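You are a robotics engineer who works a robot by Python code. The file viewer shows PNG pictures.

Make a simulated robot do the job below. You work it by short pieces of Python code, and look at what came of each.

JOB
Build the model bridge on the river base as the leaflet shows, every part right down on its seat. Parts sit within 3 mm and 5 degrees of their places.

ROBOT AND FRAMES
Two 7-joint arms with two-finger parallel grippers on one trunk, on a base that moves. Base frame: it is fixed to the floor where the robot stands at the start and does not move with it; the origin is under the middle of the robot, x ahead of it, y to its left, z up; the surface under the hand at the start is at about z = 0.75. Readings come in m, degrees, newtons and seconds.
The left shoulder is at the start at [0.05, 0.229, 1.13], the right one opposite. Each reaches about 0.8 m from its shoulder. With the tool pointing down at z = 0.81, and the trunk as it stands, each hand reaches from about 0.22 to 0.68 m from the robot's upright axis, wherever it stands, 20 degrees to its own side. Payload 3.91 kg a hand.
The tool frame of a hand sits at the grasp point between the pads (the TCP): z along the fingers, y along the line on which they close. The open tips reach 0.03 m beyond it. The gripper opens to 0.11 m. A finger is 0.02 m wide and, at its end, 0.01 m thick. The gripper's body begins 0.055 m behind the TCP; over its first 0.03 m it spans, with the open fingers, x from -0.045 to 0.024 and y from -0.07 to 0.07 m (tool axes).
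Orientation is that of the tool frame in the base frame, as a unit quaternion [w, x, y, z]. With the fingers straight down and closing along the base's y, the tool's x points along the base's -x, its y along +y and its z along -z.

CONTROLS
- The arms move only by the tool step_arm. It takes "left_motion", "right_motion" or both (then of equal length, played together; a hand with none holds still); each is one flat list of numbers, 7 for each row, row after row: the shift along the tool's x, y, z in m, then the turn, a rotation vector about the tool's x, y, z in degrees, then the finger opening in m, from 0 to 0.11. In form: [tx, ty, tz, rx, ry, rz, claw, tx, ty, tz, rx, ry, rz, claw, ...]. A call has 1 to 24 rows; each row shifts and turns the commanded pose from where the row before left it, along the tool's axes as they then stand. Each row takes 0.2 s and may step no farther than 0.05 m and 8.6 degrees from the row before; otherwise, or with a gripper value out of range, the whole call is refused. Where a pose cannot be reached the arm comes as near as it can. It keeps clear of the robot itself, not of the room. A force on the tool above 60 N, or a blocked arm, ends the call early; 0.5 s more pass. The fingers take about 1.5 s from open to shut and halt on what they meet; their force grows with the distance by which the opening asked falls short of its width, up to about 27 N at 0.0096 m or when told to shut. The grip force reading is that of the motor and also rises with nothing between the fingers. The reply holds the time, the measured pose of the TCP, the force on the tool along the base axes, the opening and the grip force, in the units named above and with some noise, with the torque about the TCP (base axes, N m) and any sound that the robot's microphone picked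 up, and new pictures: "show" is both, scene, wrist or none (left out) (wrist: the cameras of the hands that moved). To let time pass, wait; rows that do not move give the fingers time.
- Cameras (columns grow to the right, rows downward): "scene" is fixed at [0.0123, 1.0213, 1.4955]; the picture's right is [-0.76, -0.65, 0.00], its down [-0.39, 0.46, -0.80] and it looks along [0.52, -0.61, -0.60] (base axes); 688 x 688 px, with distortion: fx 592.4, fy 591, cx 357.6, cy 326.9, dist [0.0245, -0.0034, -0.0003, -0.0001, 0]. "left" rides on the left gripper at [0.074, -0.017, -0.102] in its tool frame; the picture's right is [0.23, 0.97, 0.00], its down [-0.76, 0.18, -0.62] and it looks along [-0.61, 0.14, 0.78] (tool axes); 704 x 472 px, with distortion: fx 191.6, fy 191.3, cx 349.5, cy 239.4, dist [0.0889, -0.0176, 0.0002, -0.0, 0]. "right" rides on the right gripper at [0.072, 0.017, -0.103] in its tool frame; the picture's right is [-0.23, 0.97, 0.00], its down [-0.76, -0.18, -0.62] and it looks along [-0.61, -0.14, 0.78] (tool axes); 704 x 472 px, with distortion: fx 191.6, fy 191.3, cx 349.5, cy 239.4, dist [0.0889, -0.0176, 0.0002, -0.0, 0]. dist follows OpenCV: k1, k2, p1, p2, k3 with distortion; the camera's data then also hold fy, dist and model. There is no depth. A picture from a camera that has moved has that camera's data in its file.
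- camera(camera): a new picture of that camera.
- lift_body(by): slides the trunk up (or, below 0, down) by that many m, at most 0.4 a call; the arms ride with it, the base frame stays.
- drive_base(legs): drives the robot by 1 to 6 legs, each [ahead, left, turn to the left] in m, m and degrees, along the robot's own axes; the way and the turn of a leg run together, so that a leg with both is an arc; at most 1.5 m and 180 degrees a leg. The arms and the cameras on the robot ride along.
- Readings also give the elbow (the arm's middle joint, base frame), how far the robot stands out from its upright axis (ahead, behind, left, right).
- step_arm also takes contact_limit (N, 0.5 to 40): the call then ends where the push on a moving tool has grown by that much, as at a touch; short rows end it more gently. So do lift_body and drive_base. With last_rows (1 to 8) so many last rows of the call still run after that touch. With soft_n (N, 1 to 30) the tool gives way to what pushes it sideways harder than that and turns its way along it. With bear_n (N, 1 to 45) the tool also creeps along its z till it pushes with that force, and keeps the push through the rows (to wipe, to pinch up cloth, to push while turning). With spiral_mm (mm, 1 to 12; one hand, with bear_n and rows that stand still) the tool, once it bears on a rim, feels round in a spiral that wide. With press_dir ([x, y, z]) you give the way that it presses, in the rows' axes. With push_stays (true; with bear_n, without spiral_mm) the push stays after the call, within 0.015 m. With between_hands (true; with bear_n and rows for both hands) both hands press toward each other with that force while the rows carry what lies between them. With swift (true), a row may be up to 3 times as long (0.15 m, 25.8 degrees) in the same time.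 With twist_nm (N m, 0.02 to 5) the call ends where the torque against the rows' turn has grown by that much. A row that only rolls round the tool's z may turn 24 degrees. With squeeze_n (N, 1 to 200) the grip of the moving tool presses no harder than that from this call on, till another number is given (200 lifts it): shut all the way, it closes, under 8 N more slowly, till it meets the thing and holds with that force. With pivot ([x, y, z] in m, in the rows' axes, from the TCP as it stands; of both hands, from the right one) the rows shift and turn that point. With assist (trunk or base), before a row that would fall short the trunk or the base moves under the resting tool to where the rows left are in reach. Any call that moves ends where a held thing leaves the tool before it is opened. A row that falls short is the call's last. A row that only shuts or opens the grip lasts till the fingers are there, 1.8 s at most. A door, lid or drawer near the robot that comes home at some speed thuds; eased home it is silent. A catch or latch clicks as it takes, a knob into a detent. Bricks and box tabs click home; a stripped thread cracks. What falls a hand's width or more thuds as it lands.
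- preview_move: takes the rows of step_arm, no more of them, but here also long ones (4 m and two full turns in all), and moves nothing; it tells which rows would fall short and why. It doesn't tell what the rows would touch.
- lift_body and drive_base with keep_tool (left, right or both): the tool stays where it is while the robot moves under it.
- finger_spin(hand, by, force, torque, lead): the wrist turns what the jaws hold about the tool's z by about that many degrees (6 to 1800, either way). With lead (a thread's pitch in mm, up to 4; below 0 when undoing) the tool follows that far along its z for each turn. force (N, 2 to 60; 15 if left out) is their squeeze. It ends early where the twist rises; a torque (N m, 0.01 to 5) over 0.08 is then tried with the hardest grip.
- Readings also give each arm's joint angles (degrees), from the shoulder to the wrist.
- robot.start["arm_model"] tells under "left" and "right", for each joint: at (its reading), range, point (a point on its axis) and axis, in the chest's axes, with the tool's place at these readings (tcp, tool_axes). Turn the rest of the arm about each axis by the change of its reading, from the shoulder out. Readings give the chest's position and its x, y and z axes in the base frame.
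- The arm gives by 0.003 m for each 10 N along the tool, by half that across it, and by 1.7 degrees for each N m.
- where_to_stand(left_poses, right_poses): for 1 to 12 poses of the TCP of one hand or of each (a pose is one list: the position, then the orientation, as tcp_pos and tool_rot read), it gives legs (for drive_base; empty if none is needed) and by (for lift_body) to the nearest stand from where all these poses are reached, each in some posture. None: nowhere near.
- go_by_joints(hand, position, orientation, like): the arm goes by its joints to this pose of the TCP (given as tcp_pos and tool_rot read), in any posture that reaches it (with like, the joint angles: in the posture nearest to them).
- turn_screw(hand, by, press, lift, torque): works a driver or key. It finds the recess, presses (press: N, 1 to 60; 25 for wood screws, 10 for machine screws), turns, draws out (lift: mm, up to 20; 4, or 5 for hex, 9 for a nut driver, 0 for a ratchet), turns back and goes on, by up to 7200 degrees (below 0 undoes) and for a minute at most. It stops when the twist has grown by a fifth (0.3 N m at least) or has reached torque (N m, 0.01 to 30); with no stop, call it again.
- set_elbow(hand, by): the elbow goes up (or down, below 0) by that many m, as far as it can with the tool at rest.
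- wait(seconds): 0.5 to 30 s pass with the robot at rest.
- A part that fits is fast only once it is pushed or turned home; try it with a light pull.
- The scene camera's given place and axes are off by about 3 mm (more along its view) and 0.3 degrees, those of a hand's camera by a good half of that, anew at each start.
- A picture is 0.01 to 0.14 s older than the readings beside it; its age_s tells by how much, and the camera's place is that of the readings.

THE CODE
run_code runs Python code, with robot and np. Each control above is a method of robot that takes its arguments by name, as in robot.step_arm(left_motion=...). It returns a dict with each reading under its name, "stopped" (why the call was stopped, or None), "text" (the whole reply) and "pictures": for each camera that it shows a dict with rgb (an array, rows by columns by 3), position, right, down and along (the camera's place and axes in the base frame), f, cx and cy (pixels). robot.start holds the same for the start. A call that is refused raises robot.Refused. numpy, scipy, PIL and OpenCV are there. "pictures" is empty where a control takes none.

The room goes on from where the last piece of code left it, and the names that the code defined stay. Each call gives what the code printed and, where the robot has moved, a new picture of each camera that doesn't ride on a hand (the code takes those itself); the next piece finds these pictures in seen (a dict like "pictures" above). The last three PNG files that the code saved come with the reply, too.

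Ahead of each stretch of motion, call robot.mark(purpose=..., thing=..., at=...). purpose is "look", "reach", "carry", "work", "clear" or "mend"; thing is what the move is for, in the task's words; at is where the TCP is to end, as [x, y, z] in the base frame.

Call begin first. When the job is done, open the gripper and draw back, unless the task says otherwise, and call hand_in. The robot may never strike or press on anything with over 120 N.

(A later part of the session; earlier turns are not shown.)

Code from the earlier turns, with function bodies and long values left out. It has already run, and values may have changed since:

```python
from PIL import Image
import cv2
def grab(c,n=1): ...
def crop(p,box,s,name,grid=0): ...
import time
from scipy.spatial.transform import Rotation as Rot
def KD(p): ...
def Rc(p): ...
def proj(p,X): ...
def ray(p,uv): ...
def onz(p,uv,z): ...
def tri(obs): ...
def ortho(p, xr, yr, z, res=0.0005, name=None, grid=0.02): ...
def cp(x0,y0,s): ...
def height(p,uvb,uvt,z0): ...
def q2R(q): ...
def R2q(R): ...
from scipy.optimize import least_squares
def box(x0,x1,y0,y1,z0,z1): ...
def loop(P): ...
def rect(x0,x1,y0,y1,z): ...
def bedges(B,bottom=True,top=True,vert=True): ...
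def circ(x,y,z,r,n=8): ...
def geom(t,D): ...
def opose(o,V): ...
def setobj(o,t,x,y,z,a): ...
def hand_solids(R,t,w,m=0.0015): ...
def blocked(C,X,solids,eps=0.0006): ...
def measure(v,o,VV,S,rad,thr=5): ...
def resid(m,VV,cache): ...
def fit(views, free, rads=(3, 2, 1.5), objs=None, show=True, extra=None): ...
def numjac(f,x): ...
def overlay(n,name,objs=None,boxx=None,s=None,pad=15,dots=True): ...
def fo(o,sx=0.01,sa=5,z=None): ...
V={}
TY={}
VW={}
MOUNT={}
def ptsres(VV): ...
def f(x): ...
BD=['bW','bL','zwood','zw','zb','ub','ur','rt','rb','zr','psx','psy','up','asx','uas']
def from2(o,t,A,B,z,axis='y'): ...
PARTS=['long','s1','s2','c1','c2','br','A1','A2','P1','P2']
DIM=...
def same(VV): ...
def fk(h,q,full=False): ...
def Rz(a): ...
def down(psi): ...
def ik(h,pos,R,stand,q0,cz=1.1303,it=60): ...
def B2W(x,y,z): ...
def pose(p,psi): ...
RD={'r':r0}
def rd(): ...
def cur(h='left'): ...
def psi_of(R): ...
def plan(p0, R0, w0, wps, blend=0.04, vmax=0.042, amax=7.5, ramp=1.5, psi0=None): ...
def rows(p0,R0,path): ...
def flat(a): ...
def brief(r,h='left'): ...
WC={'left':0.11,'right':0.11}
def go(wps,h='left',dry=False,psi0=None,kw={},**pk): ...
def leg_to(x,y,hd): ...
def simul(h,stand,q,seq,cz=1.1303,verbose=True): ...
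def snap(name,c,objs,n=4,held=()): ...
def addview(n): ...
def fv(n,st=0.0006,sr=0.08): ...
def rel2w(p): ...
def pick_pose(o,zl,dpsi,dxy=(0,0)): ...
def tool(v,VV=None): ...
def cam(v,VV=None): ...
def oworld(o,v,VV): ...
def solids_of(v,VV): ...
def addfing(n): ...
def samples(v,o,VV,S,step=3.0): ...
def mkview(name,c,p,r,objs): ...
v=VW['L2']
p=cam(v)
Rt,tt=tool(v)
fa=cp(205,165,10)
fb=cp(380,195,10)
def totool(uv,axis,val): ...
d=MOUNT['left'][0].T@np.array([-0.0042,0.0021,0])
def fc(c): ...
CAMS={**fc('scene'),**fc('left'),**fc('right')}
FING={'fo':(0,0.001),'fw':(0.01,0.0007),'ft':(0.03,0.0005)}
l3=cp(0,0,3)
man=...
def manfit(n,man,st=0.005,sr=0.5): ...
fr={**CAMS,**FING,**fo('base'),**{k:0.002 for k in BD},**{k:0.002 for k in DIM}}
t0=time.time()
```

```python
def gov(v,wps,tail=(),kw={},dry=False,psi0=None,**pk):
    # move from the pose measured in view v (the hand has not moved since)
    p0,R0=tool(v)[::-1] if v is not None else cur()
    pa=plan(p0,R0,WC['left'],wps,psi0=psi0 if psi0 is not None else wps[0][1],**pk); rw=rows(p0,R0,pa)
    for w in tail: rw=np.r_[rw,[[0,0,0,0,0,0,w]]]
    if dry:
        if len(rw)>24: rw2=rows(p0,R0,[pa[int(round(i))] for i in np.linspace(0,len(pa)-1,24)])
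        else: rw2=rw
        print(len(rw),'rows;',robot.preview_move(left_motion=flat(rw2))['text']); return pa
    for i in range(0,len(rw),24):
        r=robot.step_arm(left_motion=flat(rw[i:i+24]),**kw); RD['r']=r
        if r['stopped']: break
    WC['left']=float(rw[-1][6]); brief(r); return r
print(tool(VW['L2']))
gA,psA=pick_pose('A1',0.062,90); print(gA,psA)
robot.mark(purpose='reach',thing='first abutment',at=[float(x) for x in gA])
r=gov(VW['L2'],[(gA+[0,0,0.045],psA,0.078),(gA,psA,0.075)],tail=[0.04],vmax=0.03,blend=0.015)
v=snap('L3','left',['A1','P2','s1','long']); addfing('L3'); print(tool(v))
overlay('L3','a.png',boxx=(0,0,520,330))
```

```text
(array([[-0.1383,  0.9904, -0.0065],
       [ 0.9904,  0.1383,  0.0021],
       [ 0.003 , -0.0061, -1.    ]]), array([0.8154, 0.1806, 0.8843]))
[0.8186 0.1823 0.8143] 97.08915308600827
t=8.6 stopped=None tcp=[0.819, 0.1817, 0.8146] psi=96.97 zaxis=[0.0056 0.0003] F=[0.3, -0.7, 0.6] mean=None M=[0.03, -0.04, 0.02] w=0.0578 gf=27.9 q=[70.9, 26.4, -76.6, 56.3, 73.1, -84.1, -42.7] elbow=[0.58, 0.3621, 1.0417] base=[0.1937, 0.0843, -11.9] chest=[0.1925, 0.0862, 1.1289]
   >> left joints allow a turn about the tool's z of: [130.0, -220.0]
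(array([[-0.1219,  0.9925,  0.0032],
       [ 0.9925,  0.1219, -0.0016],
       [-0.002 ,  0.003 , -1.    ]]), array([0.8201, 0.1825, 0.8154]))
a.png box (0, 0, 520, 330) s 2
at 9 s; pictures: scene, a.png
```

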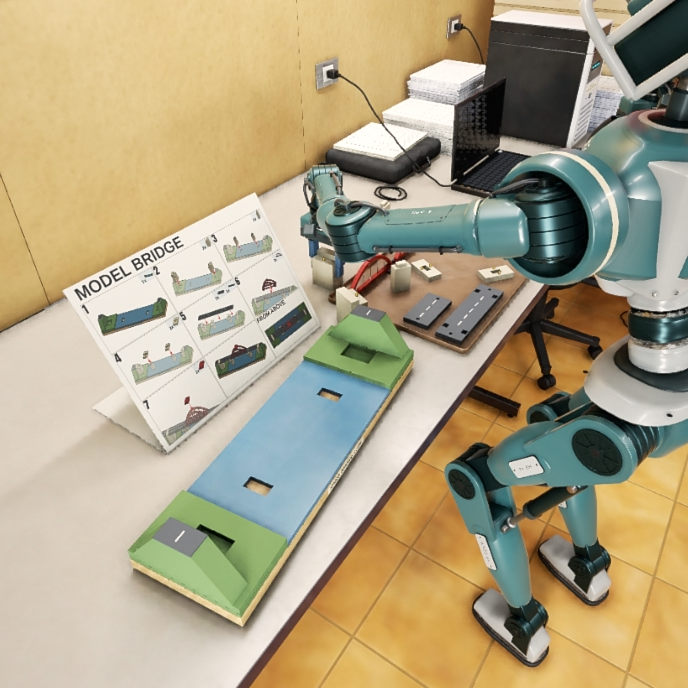

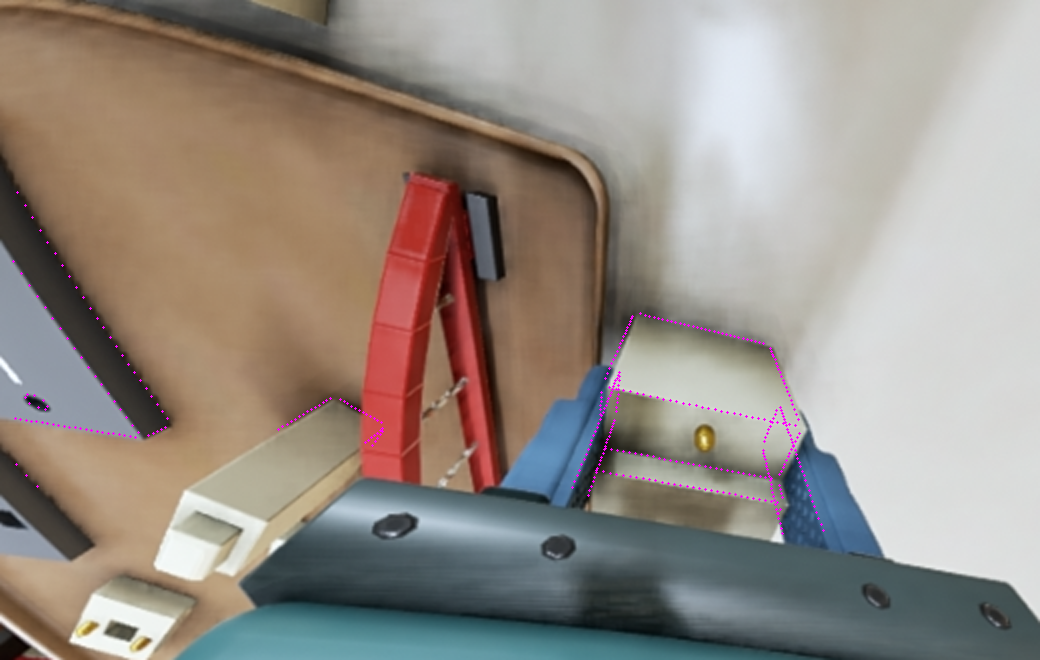

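```python
src=r'''
def hold(o,v):
    Rt,tt=tool(v); R,t=opose(o,V); h='h'+o; TY[h]=TY[o]
    e=Rot.from_matrix(Rt.T@R).as_euler('xyz',degrees=True); tl=Rt.T@(t-tt)
    for k,x in zip('xyzrpa',list(tl)+[e[0]%360,e[1],e[2]]): V[h+'.'+k]=float(x)
    if o in v['objs']: v['objs'].remove(o)
    if h not in v['objs']: v['objs'].append(h); v['held'].append(h)
    return h
def fh(h,st=0.002,sz=0.001,sa=0.5,sr=0.5):
    return {h+'.x':st,h+'.y':st,h+'.z':sz,h+'.a':sa,h+'.r':sr,h+'.p':sr}
def seat(x,y,z,a):
    R,t=opose('base',V); return R@Rz(a),R@np.array([x,y,z])+t
def tool_for(h,Ro,to):
    R,t=opose(h,V); Rt=Ro@R.T; return Rt,to-Rt@t
def in_base(h,v):
    R,t=oworld(h,v,V); Rb,tb=opose('base',V); return np.round(Rb.T@(t-tb)*1000,2),np.round(Rot.from_matrix(Rb.T@R).as_euler('xyz',degrees=True),2)
'''
open('lib5.py','w').write(src); exec(src)
v=VW['L3']; v['objs']=['A1','s1','long','f_L3']
fit(['L3'],fv('L3',0.001,0.12),objs=['s1','long','A1'],rads=(3,2))
h=hold('A1',v); print({k:round(V[k],4) for k in V if k.startswith('hA1')})
fit(['L3'],fh(h),objs=[h],rads=(2,1.5))
overlay('L3','a.png',objs=[h],pad=25); crop(v,(290,140,420,280),7,'b.png')
zs=V['zr']-V['ah2']; uA=(V['uas']+V['ur'])/2; print('seat z',zs,'depth',V['zb']-zs,'uA',uA)
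Rg,tg=tool_for(h,*seat(0,-uA+0.005,V['zb']+0.035,0)); print(tg,psi_of(Rg))
p0=tool(v)[1]
wps=[(np.r_[p0[:2],0.96],97,0.04),(np.r_[tg[:2]+[-0.002,0.008],0.96],psi_of(Rg),0.04),(tg,psi_of(Rg),0.04)]
pa=gov(v,wps,dry=True,blend=[0.05,0.02]); print(np.array([np.r_[p,psi_of(R)] for p,R,w in pa]))
```

```text
L3/A1 n138 0.20; L3/s1 n72 0.30; L3/long n2 1.82
L3.dx=-1.3±0.1, L3.dy=-0.2±0.2, L3.dz=-0.8±0.2, L3.wx=0.03±0.10, L3.wy=-0.02±0.07, L3.wz=-0.00±0.06
{'hA1.x': 0.0002, 'hA1.y': -0.0004, 'hA1.z': 0.0623, 'hA1.r': 180.0828, 'hA1.p': -0.1972, 'hA1.a': 89.9106}
L3/hA1 n138 0.17
hA1.x=0.2±0.3, hA1.y=-0.5±0.3, hA1.z=62.3±0.3, hA1.a=90.18±0.29, hA1.r=180.13±0.29, hA1.p=-0.21±0.28
a.png box (275, 131, 426, 282) s 6
seat z 0.030951829090819227 depth 0.01089810226165562 uA 0.2245050785639704
[0.5649 0.3707 0.8911] 104.3450607159041
14 rows; every row is in reach
[[  0.8188   0.1822   0.8281  96.9997]
 [  0.8188   0.1822   0.8683  96.9998]
 [  0.8188   0.1822   0.9086  96.9999]
 [  0.8098   0.1891   0.9463  97.2581]
 [  0.7807   0.2115   0.9599  98.0932]
 [  0.7488   0.236    0.96    99.0101]
 [  0.7169   0.2605   0.96    99.927 ]
 [  0.6849   0.2851   0.96   100.8439]
 [  0.653    0.3096   0.96   101.7608]
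 [  0.621    0.3341   0.96   102.6778]
 [  0.5891   0.3586   0.96   103.5947]
 [  0.5636   0.3767   0.9444 104.3389]
 [  0.5646   0.3723   0.9044 104.3451]
 [  0.5649   0.3707   0.8911 104.3451]]
at 9 s; pictures: scene, a.png, b.png
```

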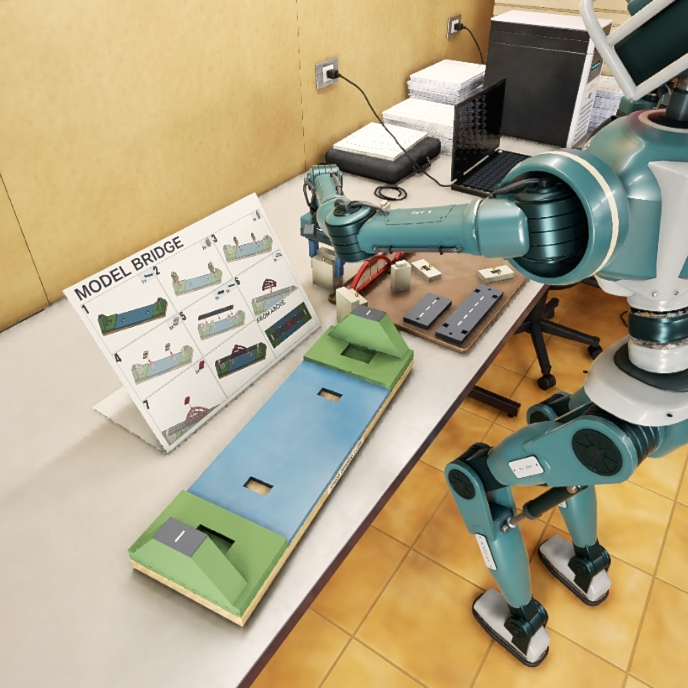

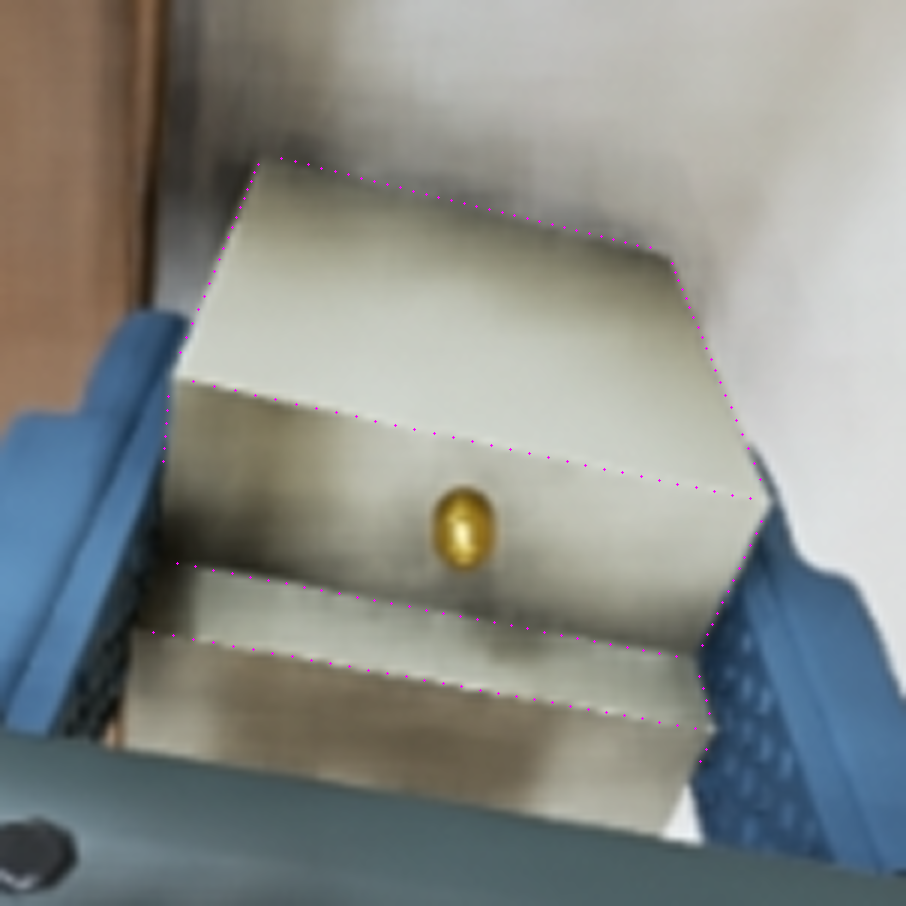

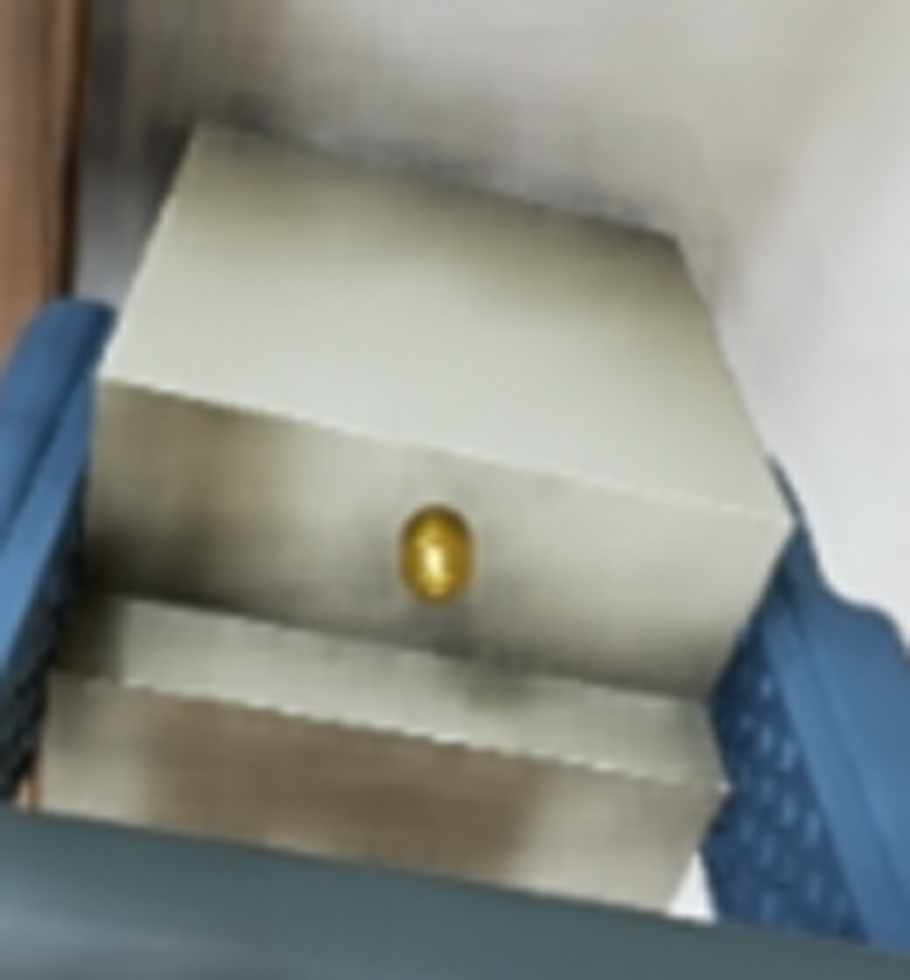

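```python
Rs,ts=tool_for(h,*seat(0,-uA,zs,0))
robot.mark(purpose='carry',thing='first abutment',at=[float(x) for x in ts])
wps=[(np.r_[p0[:2],0.965],97,0.04),(np.r_[tg[:2]+[-0.003,0.012],0.965],psi_of(Rg),0.04),(tg,psi_of(Rg),0.04)]
r=gov(v,wps,blend=[0.05,0.02],ramp=3)
v=snap('L4','left',['base'],held=['hA1']); print(tool(v),tg)
overlay('L4','a.png',boxx=(0,0,704,330),s=2)
```

```text
t=12.3 stopped=None tcp=[0.565, 0.3724, 0.8901] psi=104.06 zaxis=[0.0028 0.0003] F=[0.3, 0.1, -0.4] mean=None M=[-0.01, -0.02, 0.01] w=0.0578 gf=27.2 q=[61.8, 89.7, -73.1, 130.7, 82.4, -81.4, -22.7] elbow=[0.3733, 0.5975, 1.1231] base=[0.1937, 0.0843, -11.9] chest=[0.1938, 0.0859, 1.1324]
   >> left joints allow a turn about the tool's z of: [150.0, -190.0]
(array([[-0.2449,  0.9695,  0.002 ],
       [ 0.9695,  0.2449, -0.0025],
       [-0.0029,  0.0013, -1.    ]]), array([0.5662, 0.3718, 0.8902])) [0.5649 0.3707 0.8911]
a.png box (0, 0, 704, 330) s 2
at 12 s; pictures: scene, a.png
```

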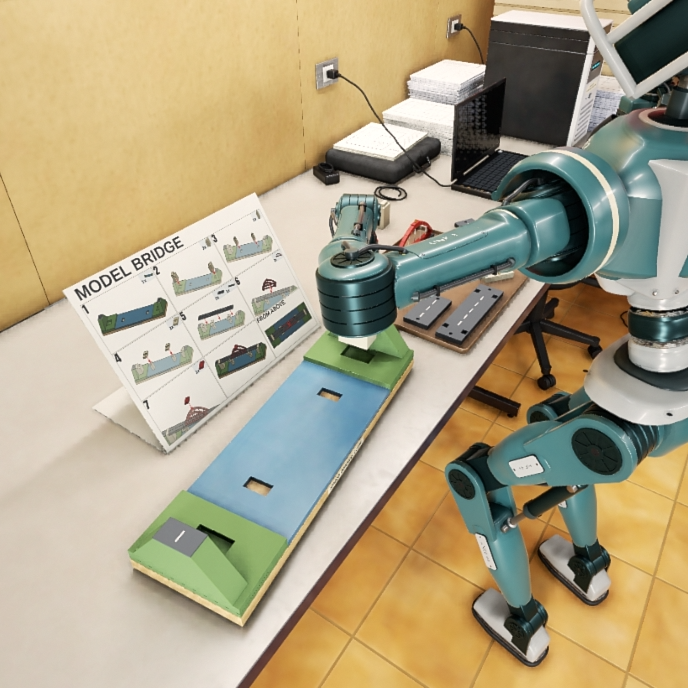

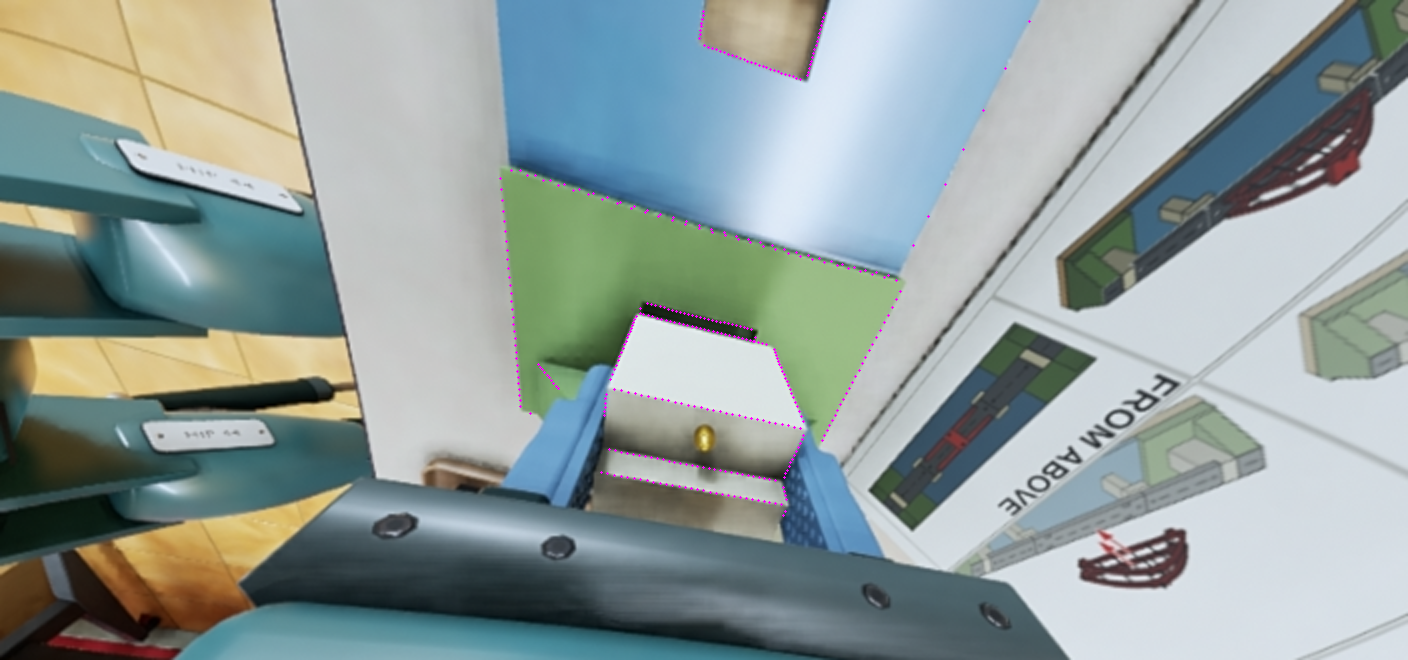

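```python
fit(['L4'],{**fv('L4',0.001,0.12),**fh('hA1')},rads=(2,1.5))
print(in_base('hA1',v),'target',-uA*1000)
fit(['L4'],{'asx':0.002,'uas':0.002,'ax':0.002},rads=(1.5,)); 
overlay('L4','a.png',boxx=(300,135,410,230),s=10)
im=v['rgb'][0:320,420:704]; im=np.rot90(im,1); Image.fromarray(cv2.resize(np.ascontiguousarray(im),None,fx=4,fy=4,interpolation=cv2.INTER_LANCZOS4)).save('b.png')
```

```text
L4/base n175 0.21; L4/hA1 n149 0.16
L4.dx=-0.2±0.3, L4.dy=-0.3±0.2, L4.dz=0.3±0.3, L4.wx=0.02±0.11, L4.wy=-0.01±0.11, L4.wz=0.03±0.07, hA1.x=0.0±0.2, hA1.y=-0.5±0.3, hA1.z=62.2±0.3, hA1.a=90.17±0.24, hA1.r=179.96±0.16, hA1.p=-0.29±0.26
(array([   1.02, -219.26,   76.33]), array([-0.18,  0.21, -0.13])) target -224.5050785639704
L4/base n175 0.21; L4/hA1 n149 0.14
asx=29.3±0.6, uas=203.7±0.2, ax=28.9±0.1
a.png box (300, 135, 410, 230) s 10
at 12 s; pictures: a.png, b.png
```

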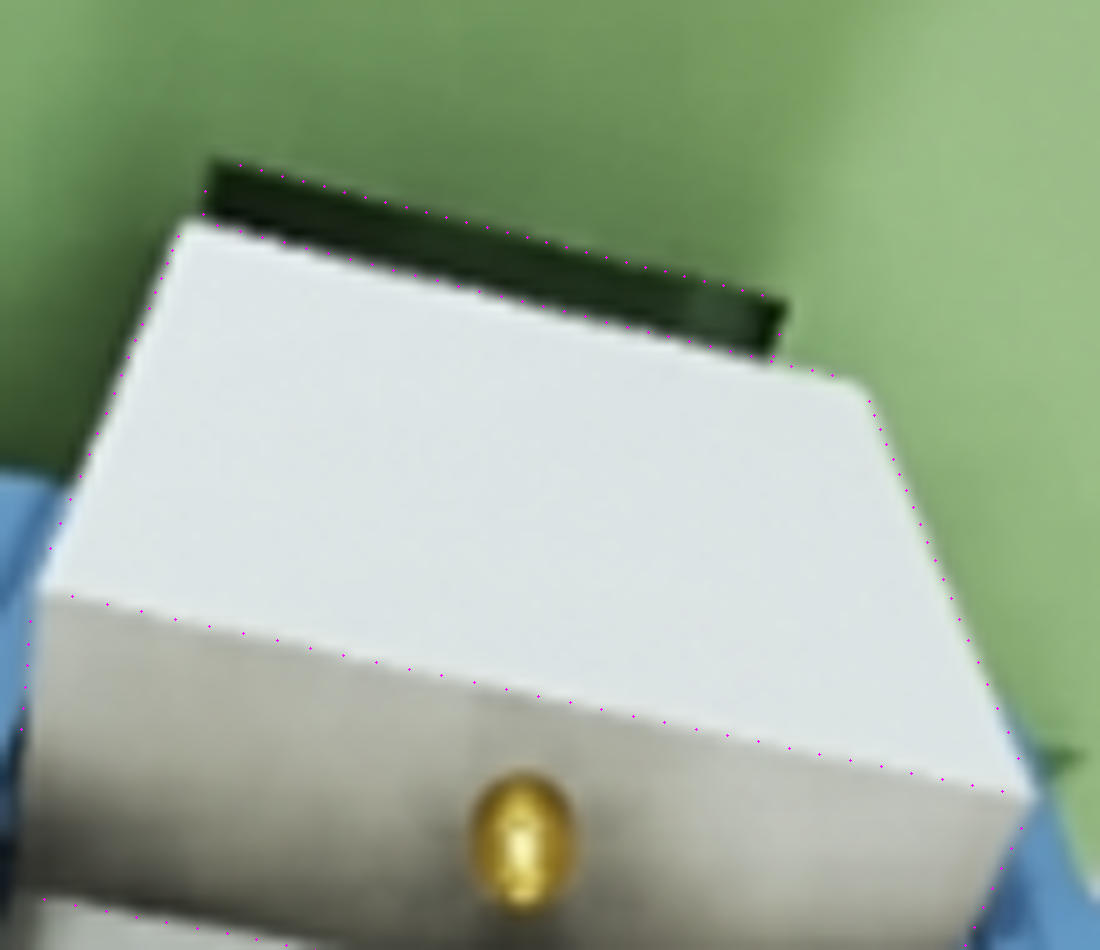

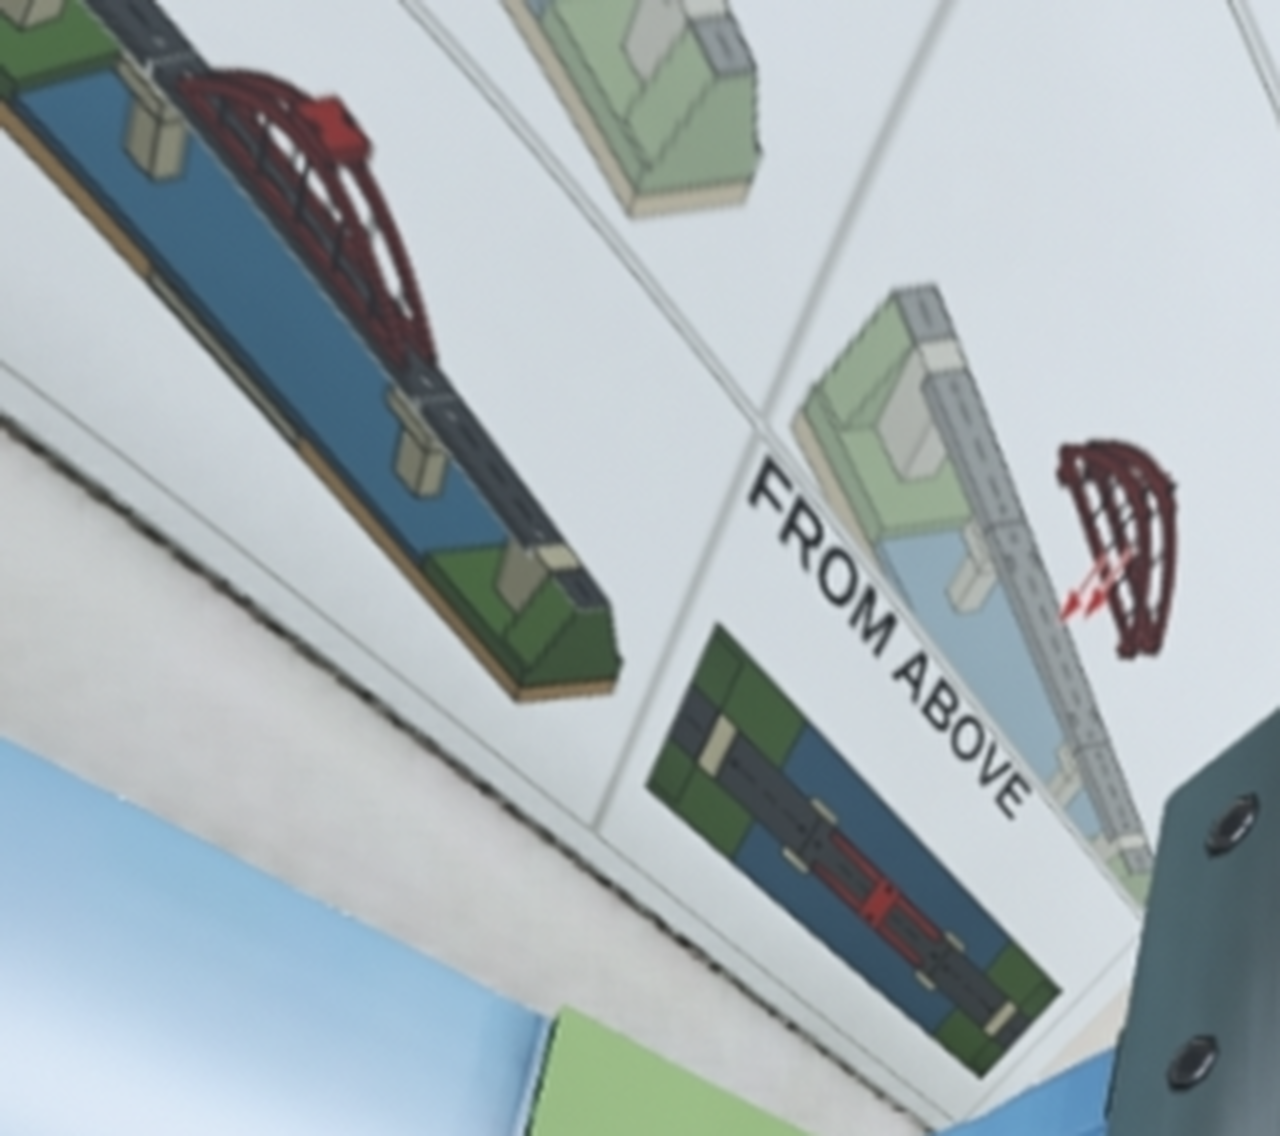

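```python
uA=0.2243
Rg,tg=tool_for('hA1',*seat(0,-uA,V['zb']+0.003,0))
def govR(v,Rg,tg,w,n=None,kw={},tail=(),ease=True):
    # straight, eased move from the pose measured in v to a full pose
    R0,p0=tool(v) if v is not None else cur()[::-1]
    rv=Rot.from_matrix(R0.T@Rg).as_rotvec(); n=n or int(np.ceil(np.linalg.norm(tg-p0)/0.012))+1
    f=np.arange(1,n+1)/n
    if ease: f=np.sin(f*np.pi/2)
    pa=[(p0+(tg-p0)*s,R0@Rot.from_rotvec(rv*s).as_matrix(),w) for s in f]; rw=rows(p0,R0,pa)
    for x in tail: rw=np.r_[rw,[[0,0,0,0,0,0,x]]]
    r=robot.step_arm(left_motion=flat(rw),**kw); RD['r']=r; WC['left']=float(rw[-1][6]); brief(r); return r
r=govR(v,Rg,tg,0.04,kw=dict(contact_limit=6))
v=snap('L5','left',['base'],held=['hA1'])
fit(['L5'],{**fv('L5',0.001,0.12),**fh('hA1',0.0005,0.0005,0.3,0.3)},rads=(2,1.5))
print(in_base('hA1',v),'target',-uA*1000,V['zb'])
overlay('L5','a.png',boxx=(300,135,410,230),s=10,dots=False)
```

```text
t=14.0 stopped=None tcp=[0.566, 0.3673, 0.8594] psi=104.06 zaxis=[0.0028 0.0003] F=[-0.2, -0.3, -0.9] mean=None M=[0.0, -0.04, 0.0] w=0.0578 gf=26.7 q=[58.2, 87.4, -75.6, 129.3, 77.6, -77.4, -21.1] elbow=[0.3814, 0.5956, 1.1142] base=[0.1937, 0.0843, -11.9] chest=[0.1938, 0.086, 1.1324]
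   >> left joints allow a turn about the tool's z of: [150.0, -190.0]
L5/base n153 0.39; L5/hA1 n148 0.17
L5.dx=0.0±0.2, L5.dy=-0.6±0.2, L5.dz=0.7±0.3, L5.wx=-0.04±0.11, L5.wy=-0.02±0.11, L5.wz=0.10±0.08, hA1.x=-0.0±0.2, hA1.y=-0.5±0.2, hA1.z=62.2±0.3, hA1.a=90.17±0.19, hA1.r=179.93±0.14, hA1.p=-0.29±0.20
(array([   0.42, -223.83,   44.8 ]), array([-0.12,  0.11, -0.2 ])) target -224.3 0.04184993135247485
a.png box (300, 135, 410, 230) s 10
at 14 s; pictures: scene, a.png
```

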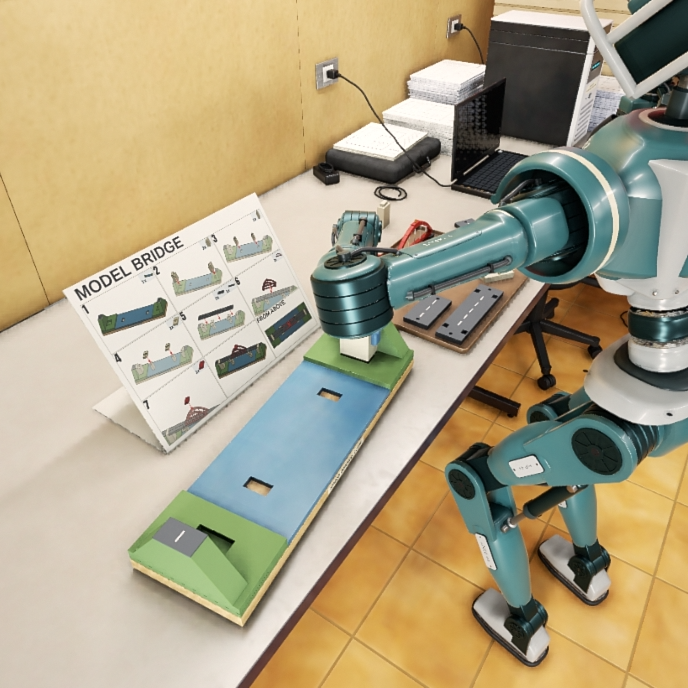

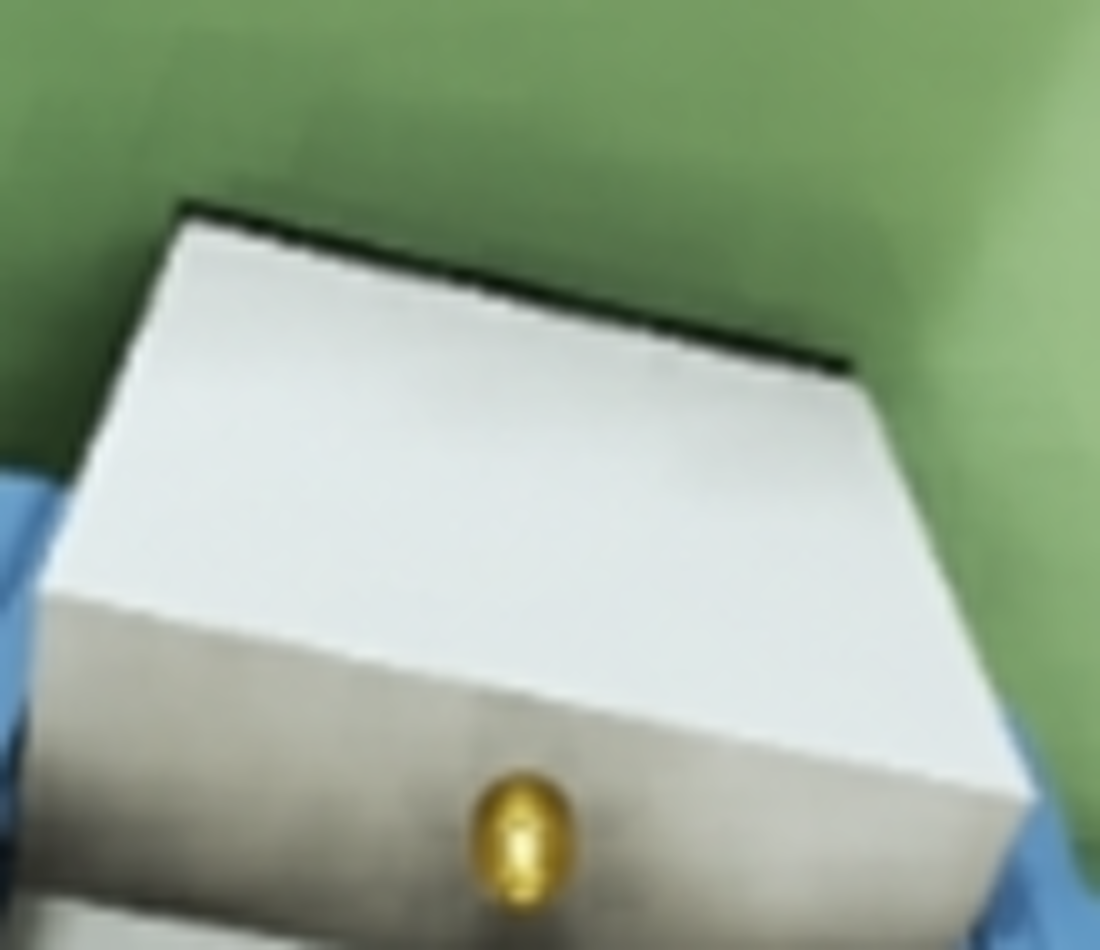

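```python
def insert(v,h,x,y,zseat,a,over=0.002,step=0.0025,cl=8,lat_rows=1,rot=True):
    R0,p0=tool(v); Rg,tg=tool_for(h,*seat(x,y,zseat-over,a))
    if not rot:
        Rg=R0; tg=seat(x,y,zseat-over,a)[1]-R0@opose(h,V)[1]
    rv=Rot.from_matrix(R0.T@Rg).as_rotvec(); dz=tg[2]-p0[2]; n=int(np.ceil(abs(dz)/step))
    pa=[]
    for i in range(1,n+1):
        s=min(1,i/lat_rows); p=p0+(tg-p0)*s; p[2]=p0[2]+dz*(i-0.5*(i<n))/n if i<n else tg[2]
        pa.append((p,R0@Rot.from_rotvec(rv*s).as_matrix(),WC['left']))
    rw=rows(p0,R0,pa); rw=np.r_[rw,[[0,0,0,0,0,0,WC['left']]]*2]
    r=robot.step_arm(left_motion=flat(rw),contact_limit=cl); RD['r']=r; brief(r); return r
r=insert(v,'hA1',0,-uA,zs,0)
v=snap('L6','left',['base'],held=['hA1'])
fit(['L6'],{**fv('L6',0.001,0.12),**fh('hA1',0.0005,0.0005,0.3,0.3)},rads=(2,1.5))
print(in_base('hA1',v),'target',-uA*1000,zs)
overlay('L6','a.png',boxx=(230,70,480,290),dots=False)
```

```text
t=15.9 stopped=None tcp=[0.5658, 0.3673, 0.8442] psi=104.54 zaxis=[0.0053 0.0035] F=[0.1, 1.3, 5.7] mean=[-0.76, 1.19, 5.01] M=[-0.09, 0.12, -0.03] w=0.0578 gf=26.9 q=[56.5, 86.4, -76.8, 128.6, 75.1, -75.6, -19.9] elbow=[0.3851, 0.5938, 1.1128] base=[0.1937, 0.0843, -11.9] chest=[0.1935, 0.0858, 1.1325]
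   >> left joints allow a turn about the tool's z of: [150.0, -190.0]
L6/base n152 0.19; L6/hA1 n126 0.17
L6.dx=-0.1±0.2, L6.dy=-0.5±0.2, L6.dz=0.5±0.2, L6.wx=0.04±0.11, L6.wy=0.00±0.12, L6.wz=0.08±0.08, hA1.x=0.1±0.3, hA1.y=-0.5±0.2, hA1.z=62.3±0.3, hA1.a=90.19±0.21, hA1.r=180.07±0.22, hA1.p=-0.29±0.21
(array([  -0.18, -224.13,   30.85]), array([0.21, 0.13, 0.23])) target -224.3 0.030951829090819227
a.png box (230, 70, 480, 290) s 4
at 16 s; pictures: scene, a.png
```

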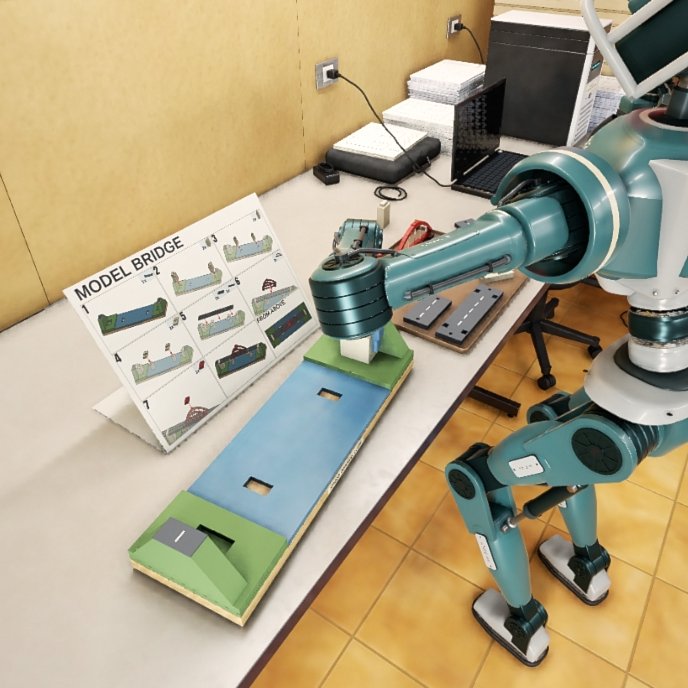

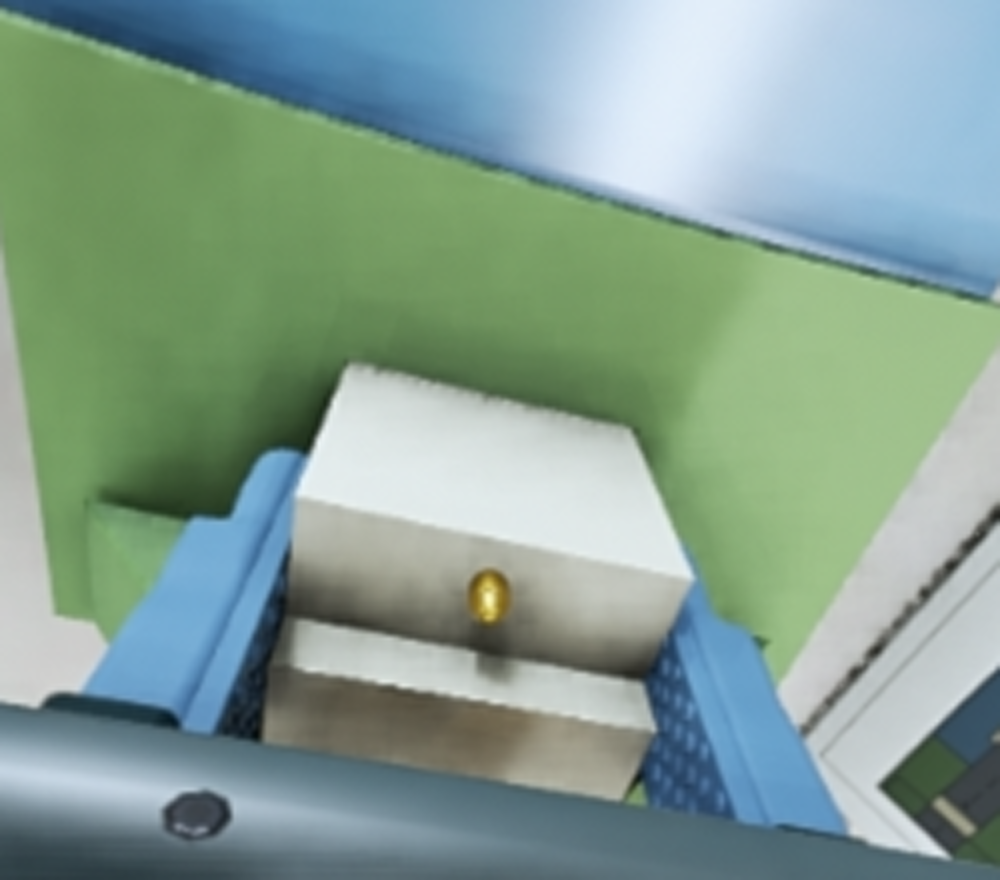

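```python
def drop(o,v):
    R,t=oworld('h'+o,v,V); e=Rot.from_matrix(R).as_euler('xyz',degrees=True); setobj(o,TY[o],*t,e[2])
def release(v,w,dz,thing):
    R0,p0=tool(v); robot.mark(purpose='clear',thing=thing,at=[float(x) for x in p0+[0,0,dz]])
    n=int(np.ceil(dz/0.03))+1; f=(1-np.cos(np.arange(1,n+1)/n*np.pi))/2
    pa=[(p0,R0,w)]+[(p0+np.array([0,0,dz*s]),R0,w) for s in f]
    r=robot.step_arm(left_motion=flat(rows(p0,R0,pa))); RD['r']=r; WC['left']=w; brief(r); return r
drop('A1',v)
r=release(v,0.078,0.072,'first abutment')
v=snap('L7','left',['base','A1']); addfing('L7')
fit(['L7'],{**fv('L7',0.001,0.12),**fo('A1',0.001,0.5,0.001)},rads=(2,1.5)); print(in_base('A1',v))
gA,psA=pick_pose('A2',0.070,90); print(gA,psA)
wps=[(gA+[-0.004,0.004,0.105],psA-8,0.082),(gA+[0,0,0.062],psA,0.082)]
pa=gov(v,wps,dry=True,psi0=104,blend=0.03)
overlay('L7','a.png',boxx=(230,70,480,290),dots=False)
```

```text
t=18.2 stopped=None tcp=[0.5639, 0.3661, 0.9149] psi=104.54 zaxis=[0.0056 0.0007] F=[0.6, 0.2, -0.3] mean=None M=[0.01, 0.05, -0.01] w=0.0778 gf=0.1 q=[62.9, 89.3, -68.8, 132.2, 85.5, -85.8, -20.8] elbow=[0.3718, 0.5943, 1.1271] base=[0.1937, 0.0843, -11.9] chest=[0.1938, 0.0859, 1.1324]
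   >> left joints allow a turn about the tool's z of: [150.0, -190.0]
L7/base n240 0.21; L7/A1 n99 0.16; L7/f_L7 n90 0.32
L7.dx=-0.2±0.3, L7.dy=-0.5±0.3, L7.dz=0.4±0.2, L7.wx=0.06±0.11, L7.wy=0.00±0.11, L7.wz=0.10±0.07, A1.x=565.6±0.2, A1.y=366.1±0.3, A1.a=14.51±0.33, A1.z=782.8±0.6
(array([  -0.23, -224.27,   30.76]), array([0.  , 0.  , 0.34]))
[0.6714 0.2663 0.8224] 253.7956725380278
22 rows; every row is in reach
a.png box (230, 70, 480, 290) s 4
at 18 s; pictures: scene, a.png
```

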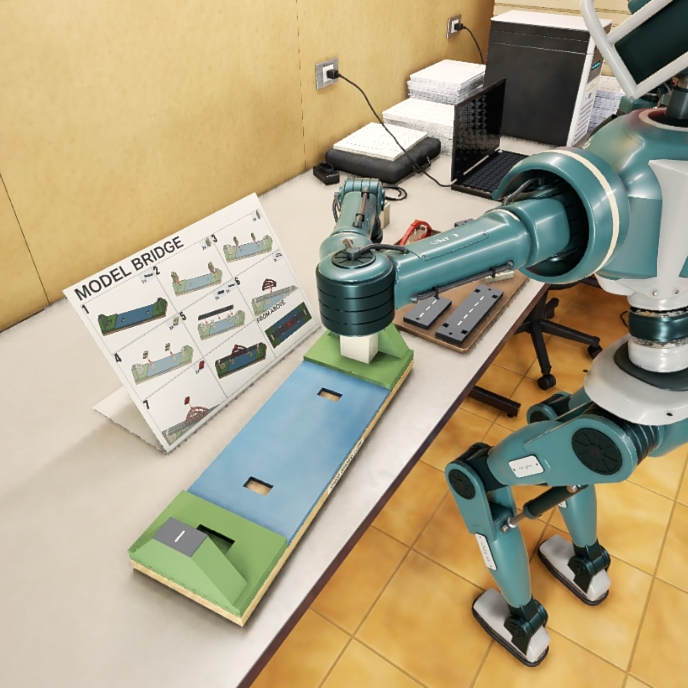

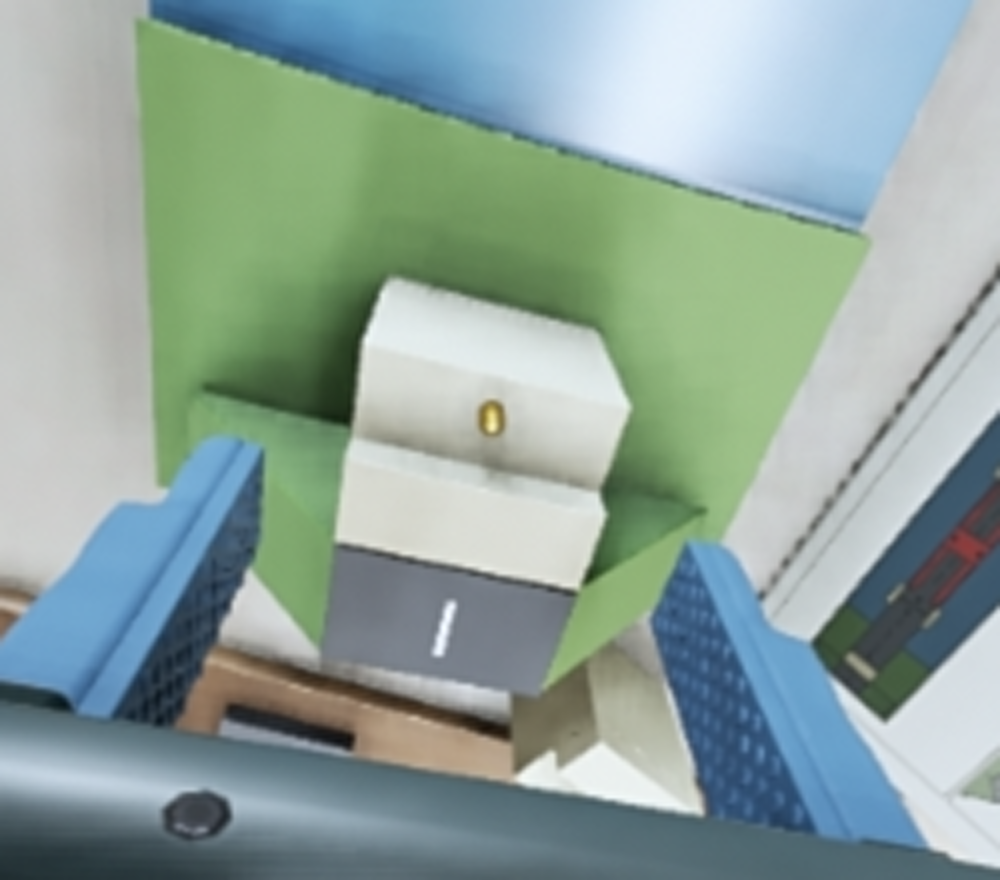

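```python
robot.mark(purpose='reach',thing='second abutment',at=[float(x) for x in gA])
r=gov(v,wps,psi0=104,blend=0.03)
v=snap('L8','left',['A2','base','A1','P2','s1','long','c1','c2']); addfing('L8'); print(tool(v))
fit(['L8'],{**fv('L8',0.0015,0.15)},rads=(4,3,2))
overlay('L8','a.png',boxx=(0,0,704,330),s=2)
```

```text
t=23.1 stopped=None tcp=[0.6705, 0.2666, 0.8841] psi=253.74 zaxis=[0.0032 0.0024] F=[-0.6, -0.6, -0.2] mean=None M=[0.05, 0.03, 0.0] w=0.0818 gf=0.0 q=[64.0, 58.2, -68.2, 108.6, 76.9, -93.7, 133.0] elbow=[0.5018, 0.5125, 1.0602] base=[0.1937, 0.0843, -11.9] chest=[0.1938, 0.086, 1.1319]
   >> left joints allow a turn about the tool's z of: [300.0, -40.0]
(array([[-0.2766, -0.961 ,  0.0029],
       [-0.961 ,  0.2766,  0.0032],
       [-0.0039, -0.0019, -1.    ]]), array([0.6718, 0.2672, 0.8834]))
L8/A2 n120 0.17; L8/base n126 0.14; L8/A1 n3 0.09; L8/s1 n79 0.19; L8/long n43 0.24; L8/f_L8 n70 0.20
L8.dx=-0.5±0.2, L8.dy=0.1±0.2, L8.dz=0.4±0.2, L8.wx=0.01±0.07, L8.wy=0.05±0.09, L8.wz=-0.11±0.04
a.png box (0, 0, 704, 330) s 2
at 23 s; pictures: scene, a.png
```

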